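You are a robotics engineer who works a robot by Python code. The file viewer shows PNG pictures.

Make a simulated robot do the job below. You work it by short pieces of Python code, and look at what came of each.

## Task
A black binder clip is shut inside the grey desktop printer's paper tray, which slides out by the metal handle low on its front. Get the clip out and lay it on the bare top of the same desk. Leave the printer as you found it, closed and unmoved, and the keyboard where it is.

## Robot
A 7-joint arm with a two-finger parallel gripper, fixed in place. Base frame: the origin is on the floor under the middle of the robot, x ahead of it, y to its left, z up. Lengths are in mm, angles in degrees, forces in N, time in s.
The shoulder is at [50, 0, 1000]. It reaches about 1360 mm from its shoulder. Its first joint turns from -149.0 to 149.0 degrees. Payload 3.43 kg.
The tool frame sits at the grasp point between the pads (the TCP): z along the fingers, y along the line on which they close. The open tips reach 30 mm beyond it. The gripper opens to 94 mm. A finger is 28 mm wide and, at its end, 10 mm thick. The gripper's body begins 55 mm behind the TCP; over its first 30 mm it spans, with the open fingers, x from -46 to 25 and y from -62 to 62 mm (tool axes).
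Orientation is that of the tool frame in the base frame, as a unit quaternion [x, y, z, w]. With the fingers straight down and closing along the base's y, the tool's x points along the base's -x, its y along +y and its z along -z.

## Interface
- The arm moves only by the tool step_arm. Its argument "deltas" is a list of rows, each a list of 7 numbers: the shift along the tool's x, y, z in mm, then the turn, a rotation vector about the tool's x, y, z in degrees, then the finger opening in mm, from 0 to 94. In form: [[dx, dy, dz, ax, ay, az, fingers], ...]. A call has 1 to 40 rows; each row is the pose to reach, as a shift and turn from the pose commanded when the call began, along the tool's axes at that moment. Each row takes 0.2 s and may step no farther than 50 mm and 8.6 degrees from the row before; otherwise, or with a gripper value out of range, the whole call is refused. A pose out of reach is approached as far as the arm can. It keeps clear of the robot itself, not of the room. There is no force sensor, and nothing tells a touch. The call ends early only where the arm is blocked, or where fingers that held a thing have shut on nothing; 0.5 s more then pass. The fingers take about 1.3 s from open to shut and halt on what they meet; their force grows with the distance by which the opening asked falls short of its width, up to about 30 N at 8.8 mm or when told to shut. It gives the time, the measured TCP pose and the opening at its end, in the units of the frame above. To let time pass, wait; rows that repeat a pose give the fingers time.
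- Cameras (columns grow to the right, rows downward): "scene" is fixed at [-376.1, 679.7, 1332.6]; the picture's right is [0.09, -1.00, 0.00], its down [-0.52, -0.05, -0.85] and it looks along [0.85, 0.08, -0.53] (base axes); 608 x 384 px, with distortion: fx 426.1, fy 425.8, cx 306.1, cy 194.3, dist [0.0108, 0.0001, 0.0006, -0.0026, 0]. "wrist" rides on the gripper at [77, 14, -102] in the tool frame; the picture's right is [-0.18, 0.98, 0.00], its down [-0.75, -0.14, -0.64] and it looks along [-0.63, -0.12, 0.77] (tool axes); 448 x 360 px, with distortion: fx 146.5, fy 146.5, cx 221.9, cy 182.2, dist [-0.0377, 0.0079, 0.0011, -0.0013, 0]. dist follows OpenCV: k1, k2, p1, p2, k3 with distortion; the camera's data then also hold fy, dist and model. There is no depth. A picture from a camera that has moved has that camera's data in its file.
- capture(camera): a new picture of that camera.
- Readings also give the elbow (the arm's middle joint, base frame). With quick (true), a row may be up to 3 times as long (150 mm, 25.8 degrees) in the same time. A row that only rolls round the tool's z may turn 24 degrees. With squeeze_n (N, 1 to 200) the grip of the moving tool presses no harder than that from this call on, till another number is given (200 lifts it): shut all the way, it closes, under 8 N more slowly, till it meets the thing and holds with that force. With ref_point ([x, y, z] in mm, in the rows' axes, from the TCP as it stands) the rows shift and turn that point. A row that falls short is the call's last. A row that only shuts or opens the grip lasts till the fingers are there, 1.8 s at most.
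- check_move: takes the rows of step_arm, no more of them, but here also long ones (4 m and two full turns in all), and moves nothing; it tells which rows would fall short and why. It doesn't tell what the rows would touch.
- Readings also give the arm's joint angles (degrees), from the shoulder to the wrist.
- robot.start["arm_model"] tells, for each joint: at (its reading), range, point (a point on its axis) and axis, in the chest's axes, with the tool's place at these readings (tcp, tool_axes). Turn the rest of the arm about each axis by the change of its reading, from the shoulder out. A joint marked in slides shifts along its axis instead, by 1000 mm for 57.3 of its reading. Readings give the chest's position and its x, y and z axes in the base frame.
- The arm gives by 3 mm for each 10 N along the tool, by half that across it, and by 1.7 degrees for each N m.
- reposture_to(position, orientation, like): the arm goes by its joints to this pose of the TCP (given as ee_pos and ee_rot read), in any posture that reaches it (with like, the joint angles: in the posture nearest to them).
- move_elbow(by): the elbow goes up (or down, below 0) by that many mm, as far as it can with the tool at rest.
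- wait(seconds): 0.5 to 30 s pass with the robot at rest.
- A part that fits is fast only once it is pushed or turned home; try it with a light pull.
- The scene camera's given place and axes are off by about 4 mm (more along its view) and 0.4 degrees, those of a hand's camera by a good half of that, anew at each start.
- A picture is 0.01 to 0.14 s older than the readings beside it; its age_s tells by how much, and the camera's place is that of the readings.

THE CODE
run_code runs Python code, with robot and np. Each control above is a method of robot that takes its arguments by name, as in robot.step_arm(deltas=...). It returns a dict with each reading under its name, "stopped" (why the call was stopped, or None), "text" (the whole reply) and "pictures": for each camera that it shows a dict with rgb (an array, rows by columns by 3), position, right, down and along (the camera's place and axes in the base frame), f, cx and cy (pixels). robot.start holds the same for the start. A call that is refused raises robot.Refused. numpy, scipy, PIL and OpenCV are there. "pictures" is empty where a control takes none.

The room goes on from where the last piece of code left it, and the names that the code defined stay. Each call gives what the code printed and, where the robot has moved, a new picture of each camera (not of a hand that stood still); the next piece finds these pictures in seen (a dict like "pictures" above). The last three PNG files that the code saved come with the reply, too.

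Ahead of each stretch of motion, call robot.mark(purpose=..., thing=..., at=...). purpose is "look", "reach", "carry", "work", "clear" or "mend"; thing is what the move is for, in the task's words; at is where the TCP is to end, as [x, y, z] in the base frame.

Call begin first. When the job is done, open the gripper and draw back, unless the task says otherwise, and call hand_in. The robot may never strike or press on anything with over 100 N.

Request:
begin()

```text
The code runs in /workdir/runs/start0.
time_s: 0.0
ee_pos: [630.8, 274.1, 1024.2]
ee_rot: [0.001, 1.0, 0.0, 0.0]
grip_width: 93.9
joint angles: [-25.2, 109.2, 5.6, 4.8, 0.0, -109.2, 25.2]
elbow: [547.4, 235.3, 1190.3]
chest position: [1.0, -0.1, 1000.7]
chest axes: [[1.0, 0.0, 0.0], [0.0, 1.0, 0.0], [0.0, 0.0, 1.0]]
at 0 s; pictures: scene, wrist
```

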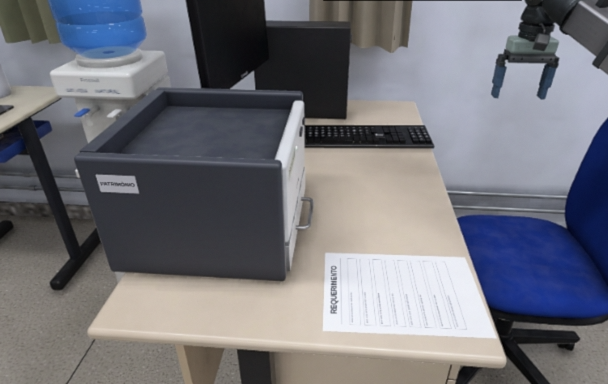

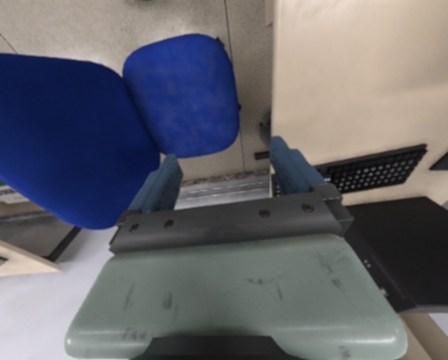

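```python
import numpy as np, cv2
from PIL import Image
s=robot.start
print({k:v for k,v in s.items() if k not in('pictures',)})
for n,p in s['pictures'].items():
    print(n,{k:v for k,v in p.items() if k!='rgb'})
im=s['pictures']['scene']['rgb']
Image.fromarray(im).resize((1824,1152),Image.LANCZOS).save('a.png')
Image.fromarray(im[80:300,240:360]).resize((720,1320),Image.BICUBIC).save('b.png')
Image.fromarray(s['pictures']['wrist']['rgb']).resize((1344,1080),Image.LANCZOS).save('c.png')
```

```text
{'stopped': None, 'text': 'time_s: 0.0\nee_pos: [630.8, 274.1, 1024.2]\nee_rot: [0.001, 1.0, 0.0, 0.0]\ngrip_width: 93.9\njoint angles: [-25.2, 109.2, 5.6, 4.8, 0.0, -109.2, 25.2]\nelbow: [547.4, 235.3, 1190.3]\nchest position: [1.0, -0.1, 1000.7]\nchest axes: [[1.0, 0.0, 0.0], [0.0, 1.0, 0.0], [0.0, 0.0, 1.0]]', 'time_s': 0.0, 'ee_pos': [630.8, 274.1, 1024.2], 'ee_rot': [0.001, 1.0, 0.0, 0.0], 'grip_width': 93.9, 'joint angles': [-25.2, 109.2, 5.6, 4.8, 0.0, -109.2, 25.2], 'elbow': [547.4, 235.3, 1190.3], 'chest position': [1.0, -0.1, 1000.7], 'chest axes': [[1.0, 0.0, 0.0], [0.0, 1.0, 0.0], [0.0, 0.0, 1.0]], 'arm_model': {'at': [-25.25, 109.19, 5.55, 4.78, 0.0, -109.19, 25.25], 'range': [[-147.0, 147.0], [38.0, 138.0], [0.0, 19.0], [0.0, 19.0], [-164.0, 164.0], [-115.0, 115.0], [-172.0, 172.0]], 'point': [[50.0, 0.0, -130.0], [50.0, 0.0, 0.0], [457.4, 192.1, 156.8], [545.8, 233.8, 190.8], [545.8, 233.8, 190.8], [631.2, 274.1, 223.7], [631.2, 274.1, 158.7]], 'axis': [[0.0, 0.0, -1.0], [0.4265, -0.9045, 0.0], [0.8542, 0.4028, 0.3287], [0.8542, 0.4028, 0.3287], [0.8542, 0.4028, 0.3287], [0.4265, -0.9045, 0.0001], [0.0001, 0.0, -1.0]], 'slides': [False, False, True, True, False, False, False], 'tcp': [631.2, 274.1, 23.7], 'tool_axes': [[-1.0, 0.0, -0.0001], [0.0, 1.0, 0.0], [0.0001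, 0.0, -1.0]]}}
scene {'position': array([-376.1,  679.7, 1332.6]), 'right': array([ 0.0936, -0.9956,  0.    ]), 'down': array([-0.5249, -0.0494, -0.8497]), 'along': array([ 0.846 ,  0.0795, -0.5272]), 'f': 426.1, 'cx': 306.1, 'cy': 194.3, 'fy': 425.8, 'dist': array([ 0.0108,  0.0001,  0.0006, -0.0026,  0.    ]), 'model': 'radial', 'age_s': 0.083}
wrist {'position': array([ 555.2,  288.4, 1125.2]), 'right': array([ 1.850e-01,  9.827e-01, -3.000e-04]), 'down': array([ 0.7542, -0.1419,  0.6412]), 'along': array([ 0.63  , -0.1188, -0.7674]), 'f': 146.5, 'cx': 221.9, 'cy': 182.2, 'fy': 146.5, 'dist': array([-0.0377,  0.0079,  0.0011, -0.0013,  0.    ]), 'model': 'radial', 'age_s': 0.047}
at 0 s; pictures: a.png, b.png, c.png
```

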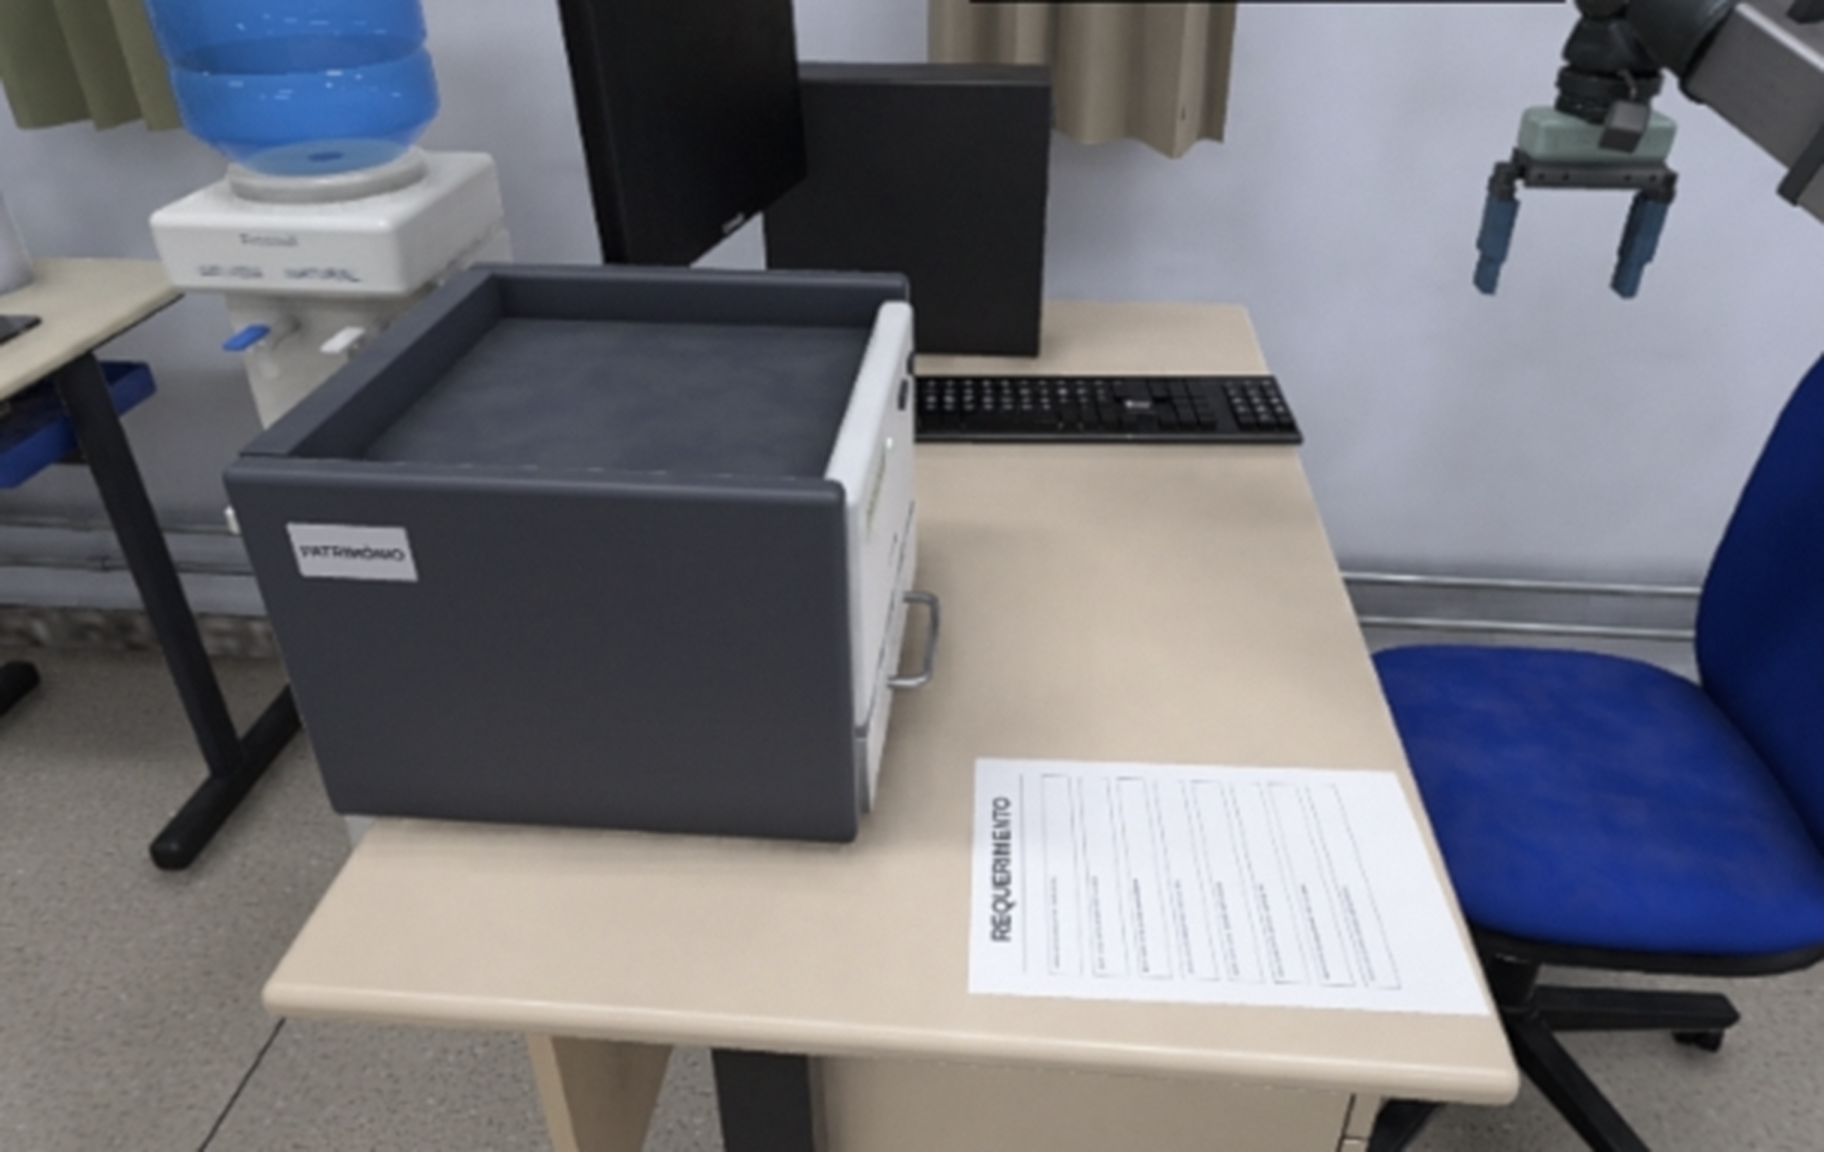

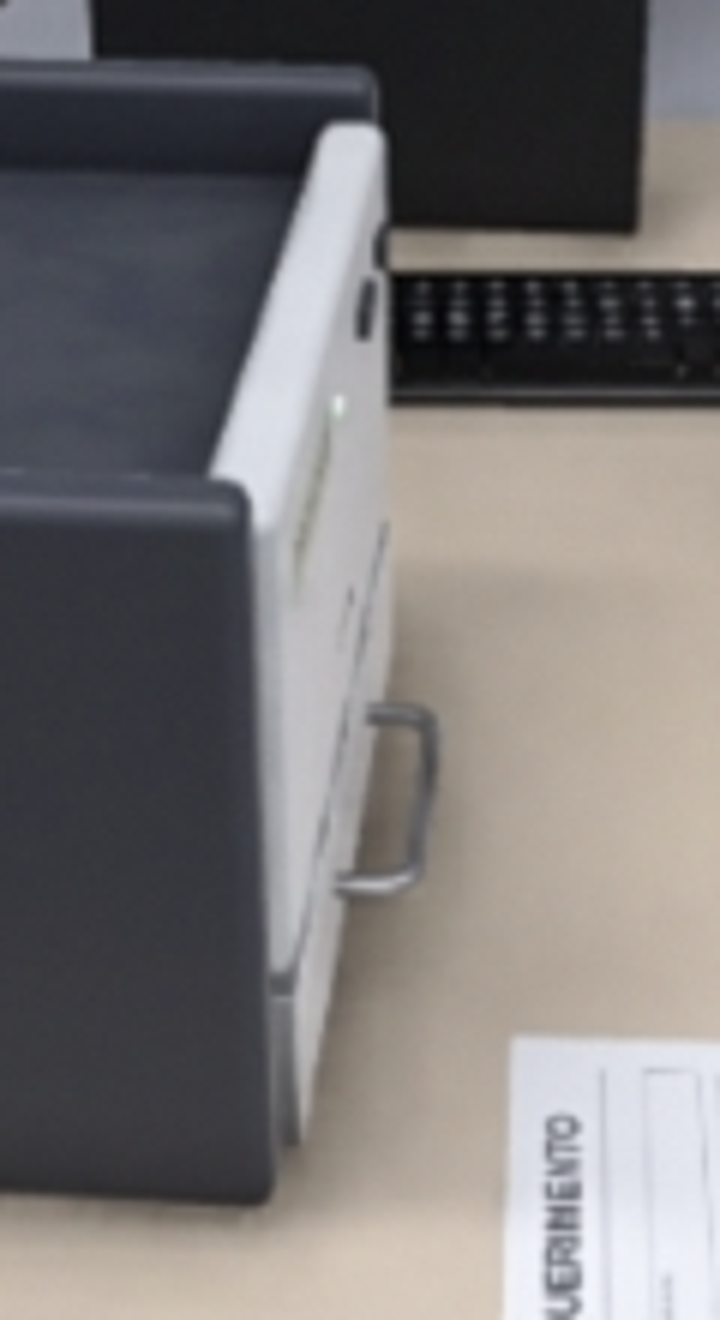

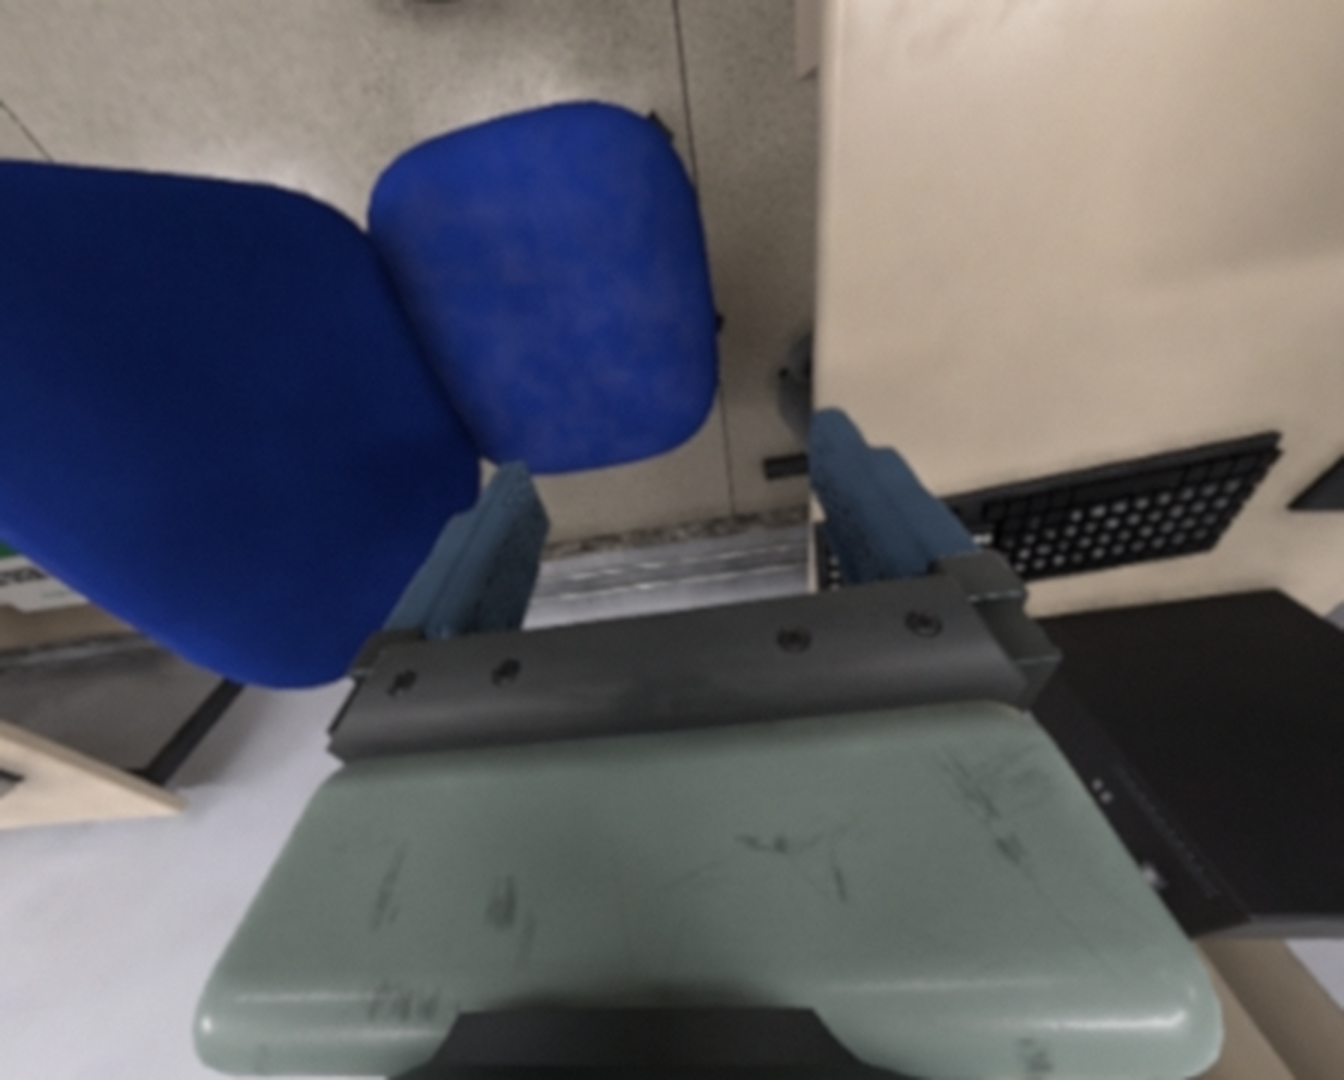

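```python
from scipy.spatial.transform import Rotation as R
def KD(p):
    return np.array([[p['f'],0,p['cx']],[0,p.get('fy',p['f']),p['cy']],[0,0,1.]]), np.array(p['dist'],float)
def ray(p,u,v):
    K,D=KD(p)
    x,y=cv2.undistortPointsIter(np.array([[[u,v]]],float),K,D,None,None,(3,100,1e-9))[0,0]
    d=x*np.array(p['right'])+y*np.array(p['down'])+np.array(p['along'])
    return np.array(p['position'],float),d/np.linalg.norm(d)
def onz(p,u,v,z):
    o,d=ray(p,u,v); return o+d*(z-o[2])/d[2]
def proj(p,P):
    K,D=KD(p); P=np.atleast_2d(P)-np.array(p['position'])
    M=np.array([p['right'],p['down'],p['along']])
    return cv2.projectPoints((P@M.T).astype(float),np.zeros(3),np.zeros(3),K,D)[0][:,0]
def tri(obs):
    A=np.zeros((3,3));b=np.zeros(3)
    for p,u,v in obs:
        o,d=ray(p,u,v);M=np.eye(3)-np.outer(d,d);A+=M;b+=M@o
    X=np.linalg.solve(A,b)
    return X,[np.round(proj(p,X)[0]-[u,v],1) for p,u,v in obs]
def crop(p,u0,v0,u1,v1,k,name,grid=10,gain=None):
    im=p['rgb'][v0:v1,u0:u1]
    if gain: im=(255*(im/255.)**gain).astype(np.uint8)
    im=cv2.resize(im,None,fx=k,fy=k,interpolation=cv2.INTER_CUBIC).copy()
    if grid:
        for u in range(-(-u0//grid)*grid,u1,grid):
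            x=int((u-u0+.5)*k); cv2.line(im,(x,0),(x,10),(255,0,0),1); cv2.putText(im,str(u),(x-12,22),0,.4,(255,0,0),1)
            for v in range(-(-v0//grid)*grid,v1,grid):
                cv2.circle(im,(x,int((v-v0+.5)*k)),1,(255,0,0),-1)
        for v in range(-(-v0//grid)*grid,v1,grid):
            y=int((v-v0+.5)*k); cv2.line(im,(0,y),(10,y),(255,0,0),1); cv2.putText(im,str(v),(12,y+4),0,.4,(255,0,0),1)
    Image.fromarray(im).save(name)
S0=s['pictures']['scene'];W0=s['pictures']['wrist']
c3=lambda u,v:((u+.5)/3-.5,(v+.5)/3-.5)
np.set_printoptions(precision=1,suppress=True)
for z in (700,720,740,750,760,780):
    P=[onz(S0,*c3(*q),z) for q in [(976,758),(1395,772),(1490,1014),(968,992)]]
    print(z,[round(np.linalg.norm(P[i]-P[(i+1)%4])) for i in range(4)],P)
    print('  edge scene',[onz(S0,*c3(*q),z) for q in [(1245,306),(1300,460),(1400,750),(1515,1070)]])
    print('  edge wrist',[onz(W0,*c3(*q),z) for q in [(822,5),(815,300),(812,400)]])
    print('  kb scene',[onz(S0,*c3(*q),z) for q in [(918,443),(1302,444)]], 'wrist',[onz(W0,*c3(*q),z) for q in [(945,497),(1279,432)]])
    print('  pc scene',[onz(S0,*c3(*q),z) for q in [(918,354),(1038,357)]], 'wrist',[onz(W0,*c3(*q),z) for q in [(1040,617),(1277,589)]])
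crop(S0,280,180,330,240,18,'a.png',5)
crop(S0,255,80,325,290,6,'b.png',10)
```

```text
700 [318, 226, 318, 226] [array([390. , 707.8, 700. ]), array([403.3, 390. , 700. ]), array([177.7, 382.6, 700. ]), array([164.5, 700. , 700. ])]
  edge scene [array([1443.1,  376.9,  700. ]), array([939.6, 377.2, 700. ]), array([430.5, 380.3, 700. ]), array([137.9, 379.5, 700. ])]
  edge wrist [array([481. , 403.2, 700. ]), array([652.9, 401. , 700. ]), array([743.3, 399.6, 700. ])]
  kb scene [array([942.9, 805.1, 700. ]), array([981.7, 368.4, 700. ])] wrist [array([888.4, 556.4, 700. ]), array([865.5, 900.8, 700. ])]
  pc scene [array([1213.3,  830.7,  700. ]), array([1217.9,  672.5,  700. ])] wrist [array([1139.9,  747.4,  700. ]), array([1141.3, 1073.8,  700. ])]
720 [308, 219, 308, 218] [array([365.7, 706.9, 720. ]), array([378.7, 399.2, 720. ]), array([160.2, 392. , 720. ]), array([147.4, 699.3, 720. ])]
  edge scene [array([1385.6,  386.5,  720. ]), array([898. , 386.8, 720. ]), array([405. , 389.8, 720. ]), array([121.6, 389. , 720. ])]
  edge wrist [array([484.5, 397.8, 720. ]), array([648.3, 395.7, 720. ]), array([734.5, 394.4, 720. ])]
  kb scene [array([901.2, 801.1, 720. ]), array([938.8, 378.2, 720. ])] wrist [array([872.7, 543.8, 720. ]), array([850.9, 872. , 720. ])]
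  pc scene [array([1163.1,  825.9,  720. ]), array([1167.5,  672.7,  720. ])] wrist [array([1112.4,  725.8,  720. ]), array([1113.8, 1036.8,  720. ])]
740 [298, 212, 298, 211] [array([341.5, 706. , 740. ]), array([354. , 408.3, 740. ]), array([142.6, 401.3, 740. ]), array([130.3, 698.7, 740. ])]
  edge scene [array([1328.1,  396.1,  740. ]), array([856.4, 396.3, 740. ]), array([379.5, 399.2, 740. ]), array([105.4, 398.5, 740. ])]
  edge wrist [array([488. , 392.4, 740. ]), array([643.7, 390.4, 740. ]), array([725.6, 389.2, 740. ])]
  kb scene [array([859.5, 797.2, 740. ]), array([895.9, 388.1, 740. ])] wrist [array([857.1, 531.2, 740. ]), array([836.3, 843.2, 740. ])]
  pc scene [array([1112.8,  821.1,  740. ]), array([1117.1,  672.9,  740. ])] wrist [array([1084.9,  704.2,  740. ]), array([1086.2,  999.9,  740. ])]
750 [293, 208, 293, 208] [array([329.4, 705.6, 750. ]), array([341.7, 412.9, 750. ]), array([133.9, 406. , 750. ]), array([121.8, 698.4, 750. ])]
  edge scene [array([1299.3,  400.8,  750. ]), array([835.6, 401.1, 750. ]), array([366.8, 404. , 750. ]), array([ 97.2, 403.2, 750. ])]
  edge wrist [array([489.8, 389.7, 750. ]), array([641.4, 387.8, 750. ]), array([721.2, 386.6, 750. ])]
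  kb scene [array([838.7, 795.2, 750. ]), array([874.4, 393. , 750. ])] wrist [array([849.2, 524.9, 750. ]), array([829. , 828.8, 750. ])]
  pc scene [array([1087.7,  818.7,  750. ]), array([1091.9,  673. ,  750. ])] wrist [array([1071.1,  693.4,  750. ]), array([1072.4,  981.4,  750. ])]
760 [288, 204, 288, 204] [array([317.3, 705.1, 760. ]), array([329.4, 417.5, 760. ]), array([125.1, 410.7, 760. ]), array([113.2, 698.1, 760. ])]
  edge scene [array([1270.6,  405.6,  760. ]), array([814.8, 405.9, 760. ]), array([354. , 408.7, 760. ]), array([ 89.1, 408. , 760. ])]
  edge wrist [array([491.5, 387. , 760. ]), array([639.1, 385.1, 760. ]), array([716.8, 383.9, 760. ])]
  kb scene [array([817.8, 793.2, 760. ]), array([852.9, 397.9, 760. ])] wrist [array([841.4, 518.6, 760. ]), array([821.7, 814.4, 760. ])]
  pc scene [array([1062.6,  816.3,  760. ]), array([1066.7,  673.2,  760. ])] wrist [array([1057.4,  682.6,  760. ]), array([1058.6,  962.9,  760. ])]
780 [278, 197, 278, 197] [array([293.1, 704.2, 780. ]), array([304.8, 426.6, 780. ]), array([107.6, 420.1, 780. ]), array([ 96.1, 697.4, 780. ])]
  edge scene [array([1213.1,  415.2,  780. ]), array([773.2, 415.5, 780. ]), array([328.5, 418.2, 780. ]), array([ 72.9, 417.5, 780. ])]
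  edge wrist [array([495. , 381.6, 780. ]), array([634.5, 379.8, 780. ]), array([707.9, 378.7, 780. ])]
  kb scene [array([776.1, 789.2, 780. ]), array([810. , 407.8, 780. ])] wrist [array([825.7, 505.9, 780. ]), array([807.1, 785.6, 780. ])]
  pc scene [array([1012.3,  811.6,  780. ]), array([1016.3,  673.4,  780. ])] wrist [array([1029.9,  661. ,  780. ]), array([1031.1,  926. ,  780. ])]
at 0 s; pictures: a.png, b.png
```

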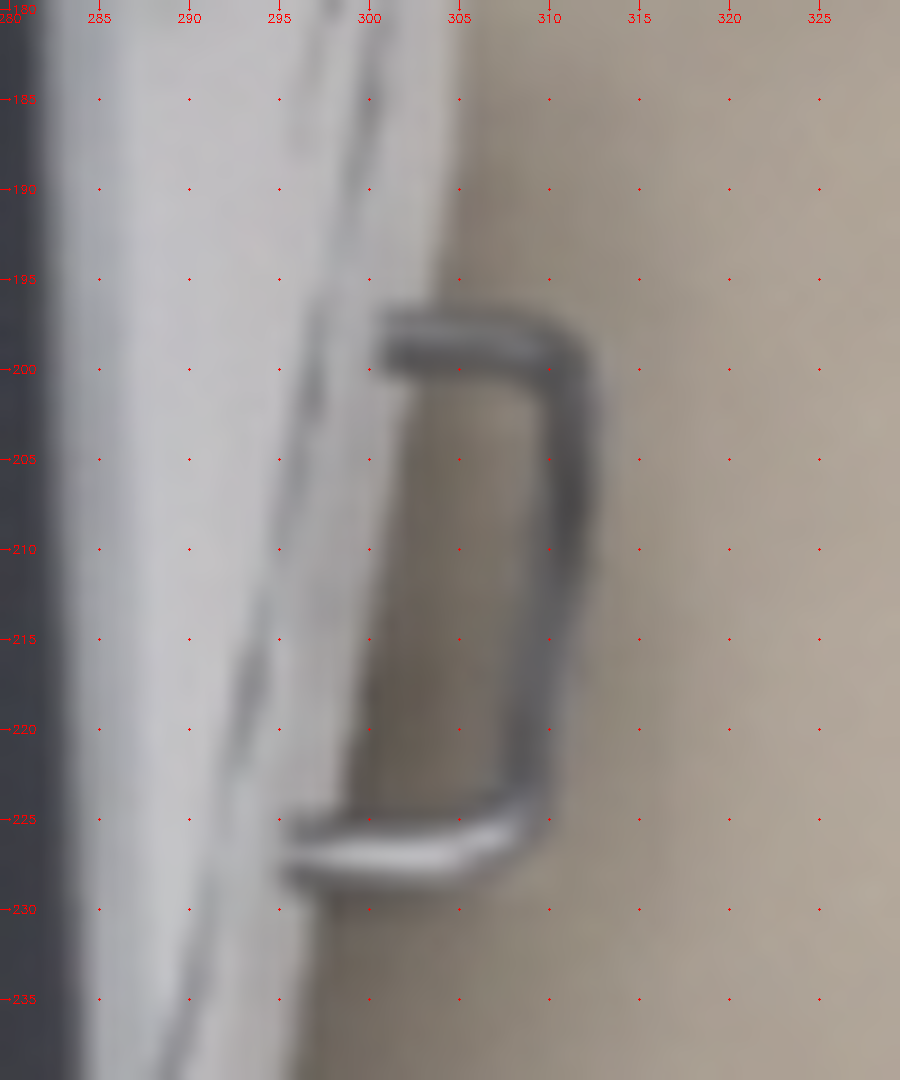

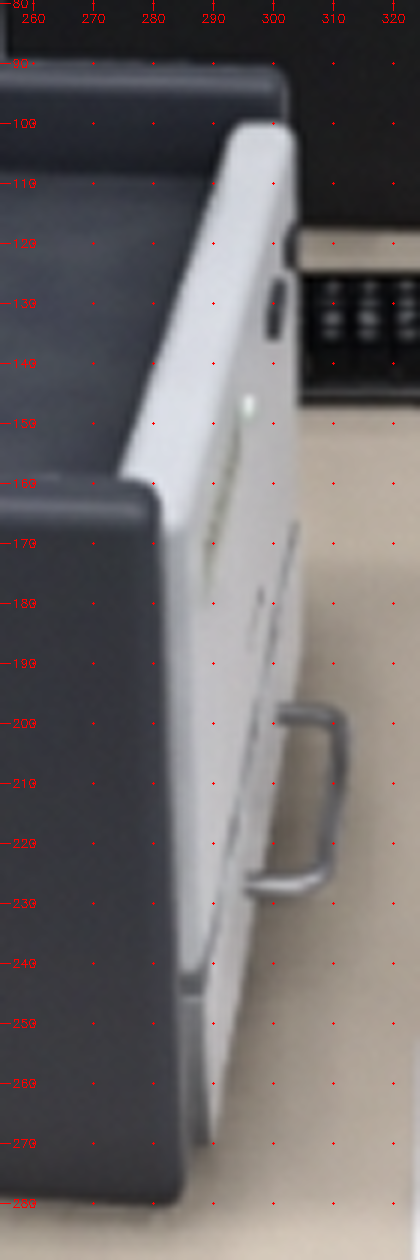

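```python
def onplane(p,u,v,P0,n):
    o,d=ray(p,u,v); n=np.array(n,float); return o+d*((np.array(P0)-o)@n)/(d@n)
for z in (740,745,750):
    A=onz(S0,*c3(856,842),z);B=onz(S0,*c3(335,813),z)
    print(z,A,B,np.linalg.norm(A-B),np.degrees(np.arctan2(*(B-A)[[1,0]])))
    e=(B-A)/np.linalg.norm(B-A); n=np.cross(e,[0,0,1])
    T=onplane(S0,*c3(843,485),A,n);T2=onplane(S0,*c3(226,465),A,n)
    print('  top',T,T2)
    print('  top far',onz(S0,*c3(906,274),T[2]),onz(S0,*c3(480,264),T[2]))
    print('  tray bottom',[onz(S0,*q,z+5) for q in [(290,270),(296,235),(299.5,215),(303,197),(305,183)]])
    print('  tray side top',onplane(S0,289,244,A+[18,0,0],n),'bottom',onplane(S0,290,270,A+[18,0,0],n))
for z in (770,780,790,800,810,820):
    print(z,[onz(S0,*q,z) for q in [(300.5,198.5),(295.3,226.9),(311.3,200),(308.5,226)]])
    print('    seam',[onz(S0,*q,z) for q in [(289,242),(293.3,217),(297,200),(300,185),(303.5,168)]])
```

```text
740 [247.7 780.4 740. ] [ 243.8 1136.2  740. ] 355.87764947371176 90.62876733126572
  top [ 247.7  780.7 1005.9] [ 243.8 1135.  1003.4]
  top far [ 613.1  783.1 1005.9] [ 603.9 1128.  1005.9]
  tray bottom [array([273.1, 773.5, 745. ]), array([390.4, 774.7, 745. ]), array([470.5, 775.3, 745. ]), array([552.9, 775.1, 745. ]), array([624.9, 776.8, 745. ])]
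  tray side top [265.7 773.1 817.9] bottom [265.8 772.4 751.7]
745 [242.4 779.5 745. ] [ 238.5 1132.4  745. ] 352.87496933977894 90.62876733126575
  top [ 242.4  779.9 1008.7] [ 238.5 1131.1 1006.1]
  top far [ 604.8  782.3 1008.7] [ 595.6 1124.2 1008.7]
  tray bottom [array([267.6, 772.7, 750. ]), array([383.9, 773.9, 750. ]), array([463.3, 774.5, 750. ]), array([545. , 774.2, 750. ]), array([616.4, 776. , 750. ])]
  tray side top [260.5 772.3 822.1] bottom [260.5 771.7 756.4]
750 [237.1 778.7 750. ] [ 233.3 1128.5  750. ] 349.8722892058462 90.62876733126573
  top [ 237.1  779.  1011.4] [ 233.3 1127.3 1008.9]
  top far [ 596.4  781.4 1011.4] [ 587.3 1120.5 1011.4]
  tray bottom [array([262.1, 771.9, 755. ]), array([377.4, 773.1, 755. ]), array([456. , 773.7, 755. ]), array([537.1, 773.4, 755. ]), array([607.9, 775.1, 755. ])]
  tray side top [255.2 771.6 826.3] bottom [255.2 770.9 761.2]
770 [array([505.8, 776.4, 770. ]), array([387.2, 775.6, 770. ]), array([501.5, 749.4, 770. ]), array([393.3, 746.6, 770. ])]
    seam [array([332.2, 782.6, 770. ]), array([425. , 784.6, 770. ]), array([498.2, 784.3, 770. ]), array([570.8, 784.6, 770. ]), array([664.3, 784.7, 770. ])]
780 [array([490.2, 774.7, 780. ]), array([373.6, 773.9, 780. ]), array([485.9, 748.1, 780. ]), array([379.6, 745.4, 780. ])]
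    seam [array([319.6, 780.8, 780. ]), array([410.8, 782.7, 780. ]), array([482.7, 782.4, 780. ]), array([554. , 782.7, 780. ]), array([645.8, 782.9, 780. ])]
790 [array([474.5, 773. , 790. ]), array([360. , 772.2, 790. ]), array([470.3, 746.9, 790. ]), array([365.9, 744.2, 790. ])]
    seam [array([307., 779., 790.]), array([396.6, 780.9, 790. ]), array([467.1, 780.5, 790. ]), array([537.2, 780.9, 790. ]), array([627.3, 781. , 790. ])]
800 [array([458.8, 771.3, 800. ]), array([346.5, 770.5, 800. ]), array([454.7, 745.6, 800. ]), array([352.2, 743. , 800. ])]
    seam [array([294.4, 777.1, 800. ]), array([382.3, 779. , 800. ]), array([451.6, 778.7, 800. ]), array([520.3, 779. , 800. ]), array([608.8, 779.1, 800. ])]
810 [array([443.1, 769.6, 810. ]), array([332.9, 768.8, 810. ]), array([439.1, 744.4, 810. ]), array([338.6, 741.8, 810. ])]
    seam [array([281.8, 775.3, 810. ]), array([368.1, 777.2, 810. ]), array([436.1, 776.8, 810. ]), array([503.5, 777.1, 810. ]), array([590.3, 777.3, 810. ])]
820 [array([427.5, 767.8, 820. ]), array([319.3, 767.1, 820. ]), array([423.5, 743.2, 820. ]), array([324.9, 740.6, 820. ])]
    seam [array([269.2, 773.5, 820. ]), array([353.8, 775.3, 820. ]), array([420.5, 775. , 820. ]), array([486.7, 775.3, 820. ]), array([571.8, 775.4, 820. ])]
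at 0 s; pictures: none, as the robot has not moved
```

```python
from scipy.spatial.transform import Slerp
from scipy.interpolate import CubicSpline, PchipInterpolator
cmd={'p':np.array([631.0,274.1,1024.0]),'R':R.from_quat([0,1,0,0]),'g':94.}
def tiltR(t,yaw=0):
    t=np.radians(t)
    M=np.array([[-1,0,0],[0,np.cos(t),np.sin(t)],[0,np.sin(t),-np.cos(t)]]).T
    return R.from_euler('z',yaw,degrees=True)*R.from_matrix(M)
def to_rows(poses):
    Ri=cmd['R'].inv()
    return [list(map(float,[*Ri.apply(p-cmd['p']),*(Ri*r).as_rotvec(degrees=True),g])) for p,r,g in poses]
def prof(n):
    # trapezoid-like progress 0..1
    k=np.arange(n)+.5; a=max(1,min(3,n/3))
    v=np.minimum(1,np.minimum(k/a,(n-k)/a)); return np.cumsum(v)/v.sum()
def plan(ctrl,R1=None,g=None,v=40,w=7,rs=(0,1),gs=(0,1),start=None):
    """Bezier path from the commanded pose through control points; turn and fingers on the way"""
    st=start or (cmd['p'],cmd['R'],cmd['g'])
    C=np.array([st[0]]+[np.array(c,float) for c in ctrl]);R1=st[1] if R1 is None else R1;g=st[2] if g is None else g
    from math import comb
    t=np.linspace(0,1,400)[:,None];m=len(C)-1
    B=sum(comb(m,i)*t**i*(1-t)**(m-i)*C[i] for i in range(m+1))
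    L=np.r_[0,np.cumsum(np.linalg.norm(np.diff(B,axis=0),axis=1))]
    sl=Slerp([0,1],R.concatenate([st[1],R1]))
    for n in range(1,200):
        out=[]
        for u in prof(n):
            p=np.array([np.interp(u*L[-1],L,B[:,i]) for i in range(3)])
            out.append((p,sl(float(np.clip((u-rs[0])/(rs[1]-rs[0]),0,1))),st[2]+(g-st[2])*float(np.clip((u-gs[0])/(gs[1]-gs[0]),0,1))))
        a=[st]+out
        if all(np.linalg.norm(a[i+1][0]-a[i][0])<=v and np.degrees((a[i][1].inv()*a[i+1][1]).magnitude())<=w for i in range(n)): return out
def run(poses,**kw):
    r=robot.step_arm(deltas=to_rows(poses),**kw)
    cmd['p'],cmd['R'],cmd['g']=poses[-1]
    print(r['text']);print('cmd',cmd['p'],'err',np.array(r['ee_pos'])-cmd['p'],(R.from_quat(r['ee_rot'])*cmd['R'].inv()).as_rotvec(degrees=True),'stopped',r['stopped'])
    return r
T=52;Rh=tiltR(T,0.4);zh=Rh.apply([0,0,1])
H=np.array([428,745,783.])
pre=H-zh*95
P1=plan([[520,470,980],pre],Rh,30,rs=(0,.9))
print(len(P1),pre)
print(robot.check_move(deltas=to_rows(P1+[(H-zh*18,Rh,30),(H-zh*18-[0,200,0],Rh,30),(H-zh*18-[0,240,0],Rh,30),(H-zh*18-[0,270,0],Rh,30)]))['text'])
```

```text
16 [428.5 670.1 841.5]
would fall short: row 20 (row 20: joint 3, 4 at its end (1 is at the shoulder); short by 22.0 mm and 0.0 degrees; no clear posture reaches the last pose from here; it does with the tool turned by [-15.0, 0.0, 0.0] degrees about the base axes)
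at 0 s; pictures: scene, wrist
```

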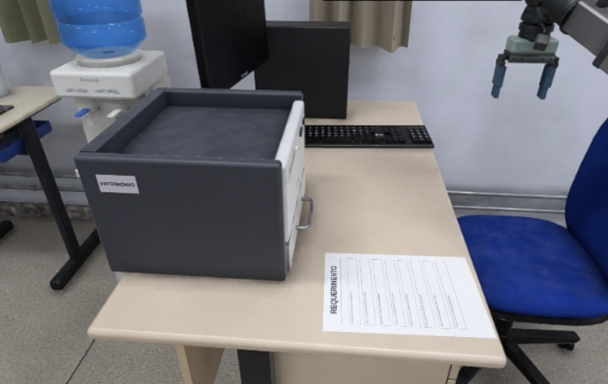

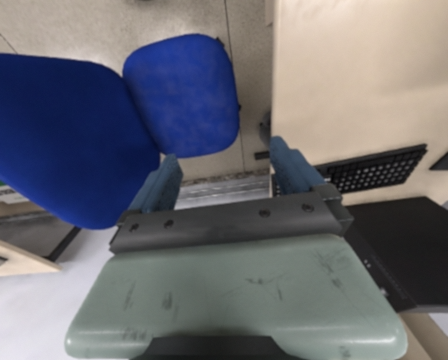

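```python
T=50;Rh=tiltR(T,0.4);zh=Rh.apply([0,0,1])
pre=H-zh*85
P1=plan([[500,520,960],pre],Rh,26,rs=(0,.9),gs=(0,.8))
robot.mark(purpose='reach',thing="paper tray's metal handle",at=list(map(float,H-zh*18)))
r=run(P1)
W1=robot.capture(camera='wrist')['pictures']['wrist'];S1=robot.capture(camera='scene')['pictures']['scene']
print(proj(W1,[H,H+[-55,0,0],H+[55,0,0],H+[-58,29,0],H+[58,29,0]]))
crop(W1,140,40,320,220,6,'a.png',10)
crop(S1,260,80,460,280,5,'b.png',20)
```

```text
time_s: 3.6
ee_pos: [429.8, 679.2, 837.6]
ee_rot: [-0.004, 0.906, 0.423, -0.002]
grip_width: 26.4
joint angles: [-54.1, 87.0, 4.6, 4.0, 36.8, -49.5, 38.7]
elbow: [372.6, 442.3, 969.3]
joints allow a turn about the tool's z of: [130.0, -210.0]
chest position: [1.0, -0.1, 1000.7]
chest axes: [[1.0, 0.0, 0.0], [0.0, 1.0, 0.0], [0.0, 0.0, 1.0]]
cmd [428.5 679.9 837.6] err [ 1.3 -0.7 -0. ] [0.1 0.  0.1] stopped None
[[222.  135.3]
 [213.   87.5]
 [228.3 169.3]
 [228.6  79.1]
 [239.2 161.6]]
at 4 s; pictures: scene, wrist, a.png, b.png
```

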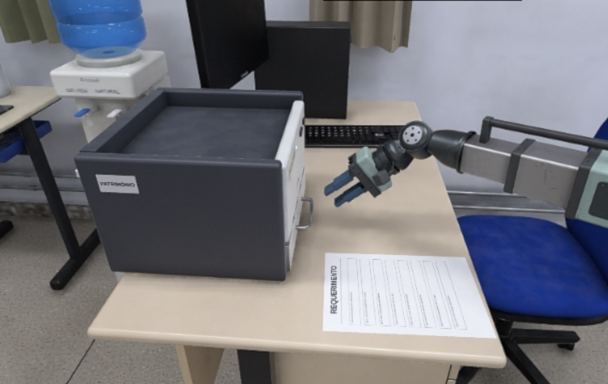

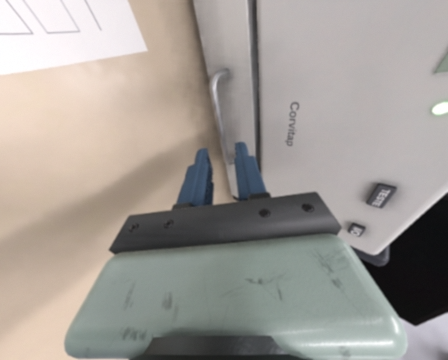

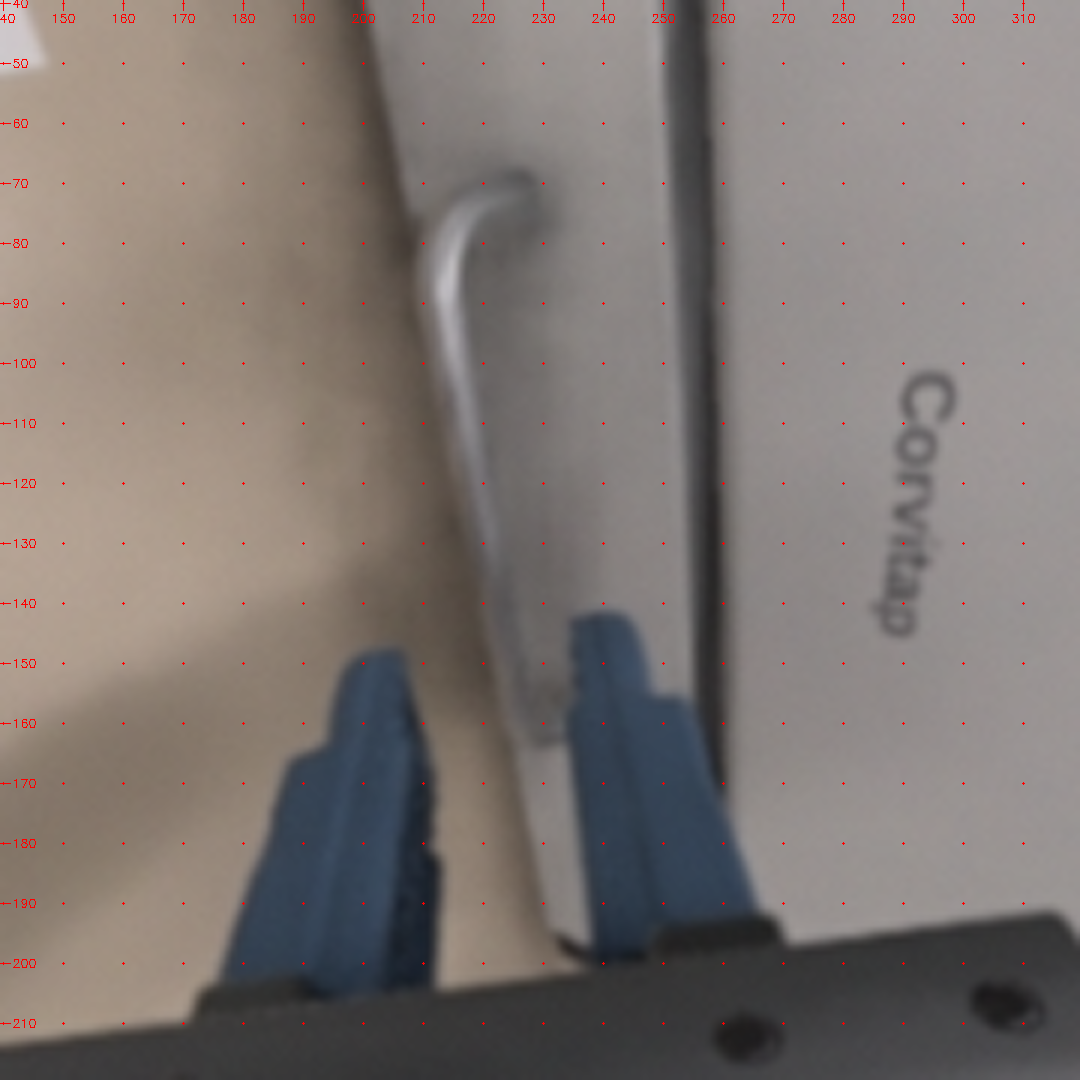

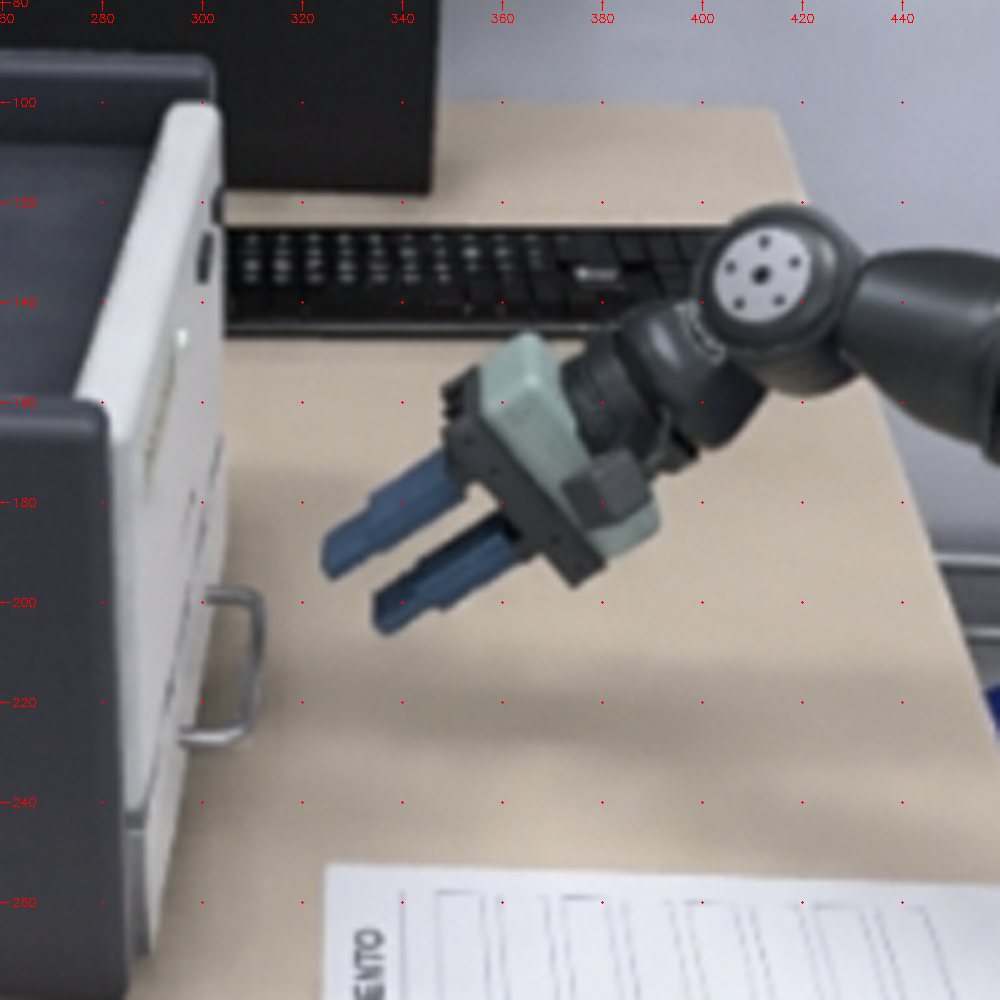

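```python
print('post',tri([(S1,295.3,226.9),(W1,227,72)]))
print('paper',tri([(S1,324.8,252.2),(W1,147.5,50.5)]))
print('bend near',tri([(S1,307.7,225.3),(W1,214.5,80)]))
def overlay(p,pts,box,k,name,lines=None):
    u0,v0,u1,v1=box
    im=cv2.resize(p['rgb'][v0:v1,u0:u1],None,fx=k,fy=k,interpolation=cv2.INTER_CUBIC).copy()
    f=lambda q:(int((q[0]-u0+.5)*k),int((q[1]-v0+.5)*k))
    for q in proj(p,pts): cv2.circle(im,f(q),3,(255,0,0),-1)
    for L in lines or []:
        q=proj(p,L)
        for a,b in zip(q[:-1],q[1:]): cv2.line(im,f(a),f(b),(0,255,0),1)
    Image.fromarray(im).save(name)
def tips(r):
    Rr=R.from_quat(r['ee_rot']);w=r['grip_width']/2
    return np.array([np.array(r['ee_pos'])+Rr.apply([x,sg*y,30]) for x in(-14,14) for sg in(-1,1) for y in(w,w+10)])
hl=[np.array([[370,774,783],[370,745,783],[400,745,783],[440,745,783],[486,745,783],[486,774,783.]])]
overlay(S1,tips(r),(285,170,365,240),14,'a.png',hl)
overlay(W1,tips(r),(180,55,280,185),9,'b.png',hl)
```

```text
post (array([363.4, 771.8, 785.7]), [array([0.4, 0.7]), array([1.4, 0.5])])
paper (array([332. , 705.7, 747.8]), [array([0.2, 0.1]), array([0.6, 0.1])])
bend near (array([367. , 745.1, 789.2]), [array([0.5, 0.7]), array([1.6, 0.5])])
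at 4 s; pictures: a.png, b.png
```

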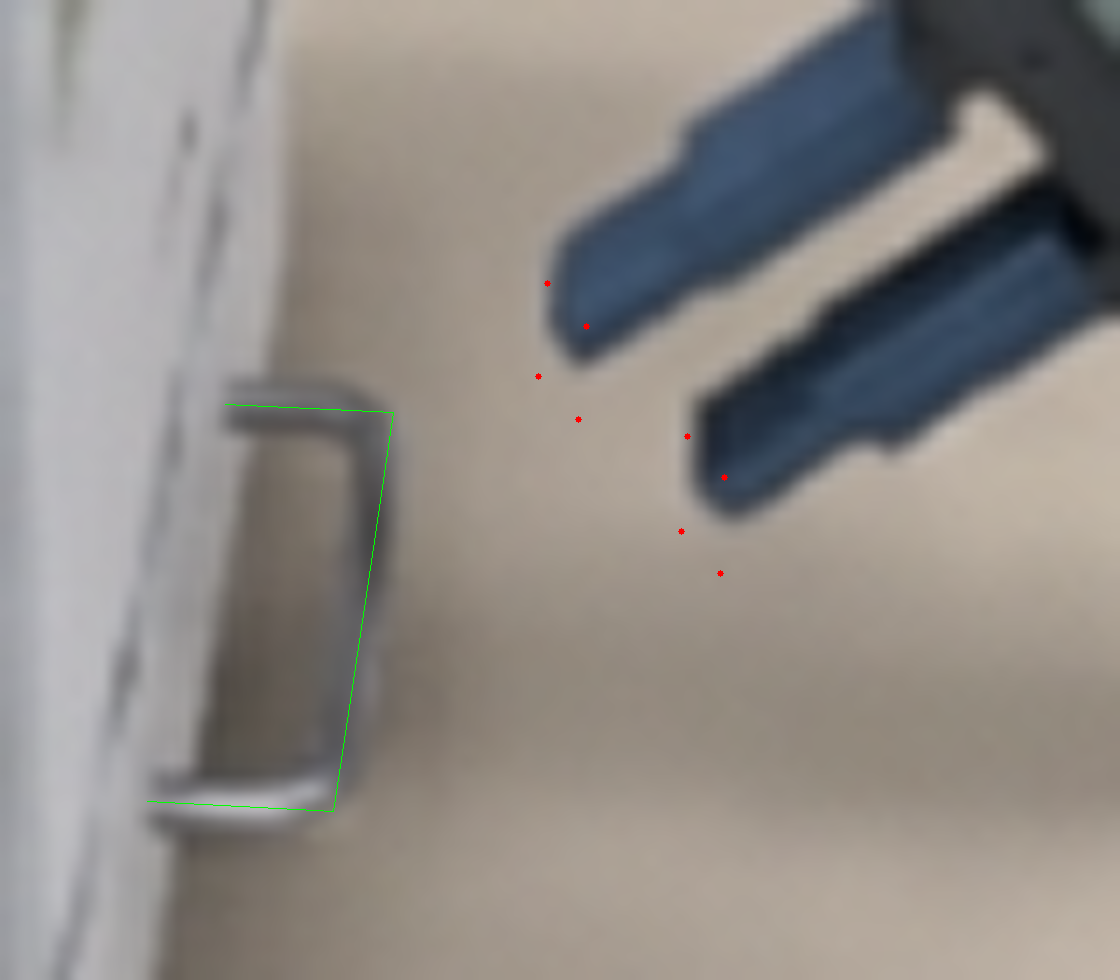

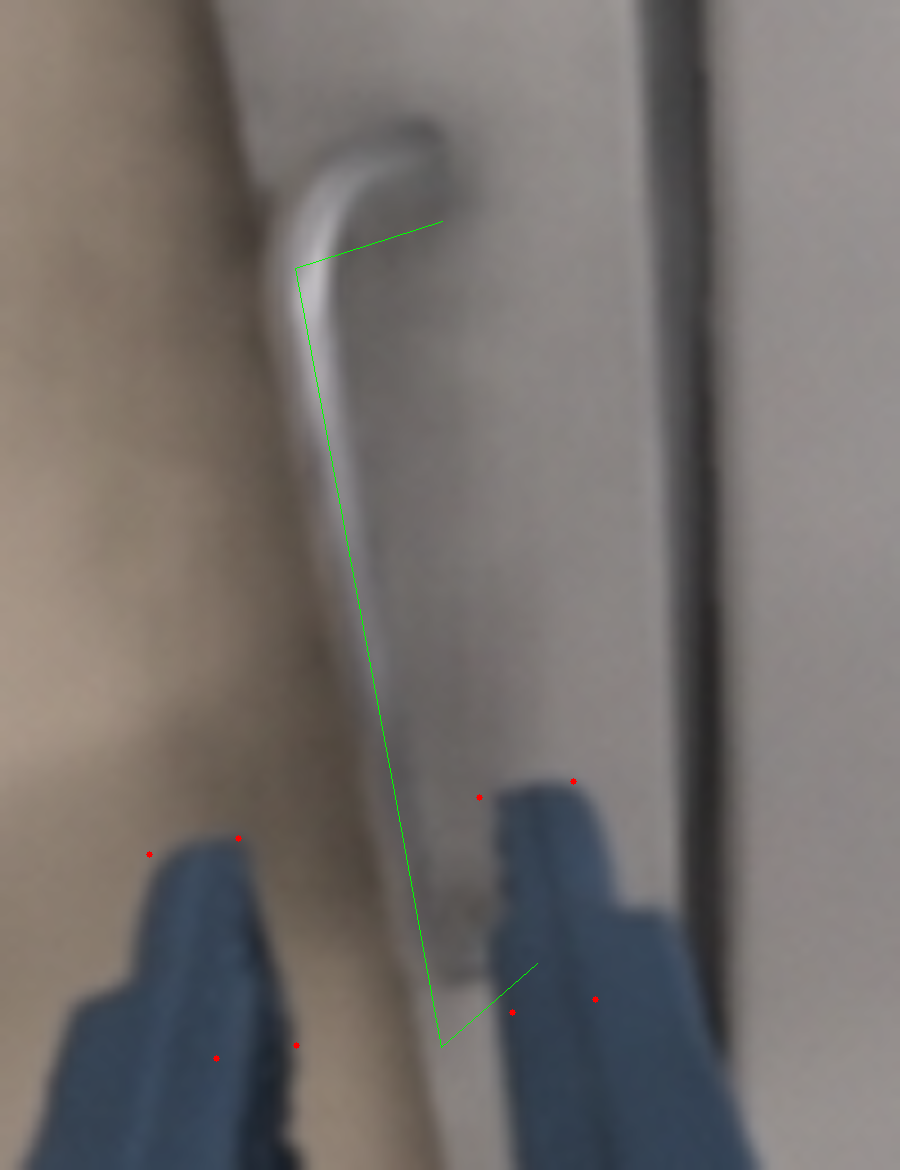

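```python
overlay(S0,tips(s),(480,50,570,110),12,'a.png')
overlay(W0,tips(s),(140,120,320,220),7,'b.png')
crop(W1,130,130,440,280,4,'c.png',20)
```

```text
at 4 s; pictures: a.png, b.png, c.png
```

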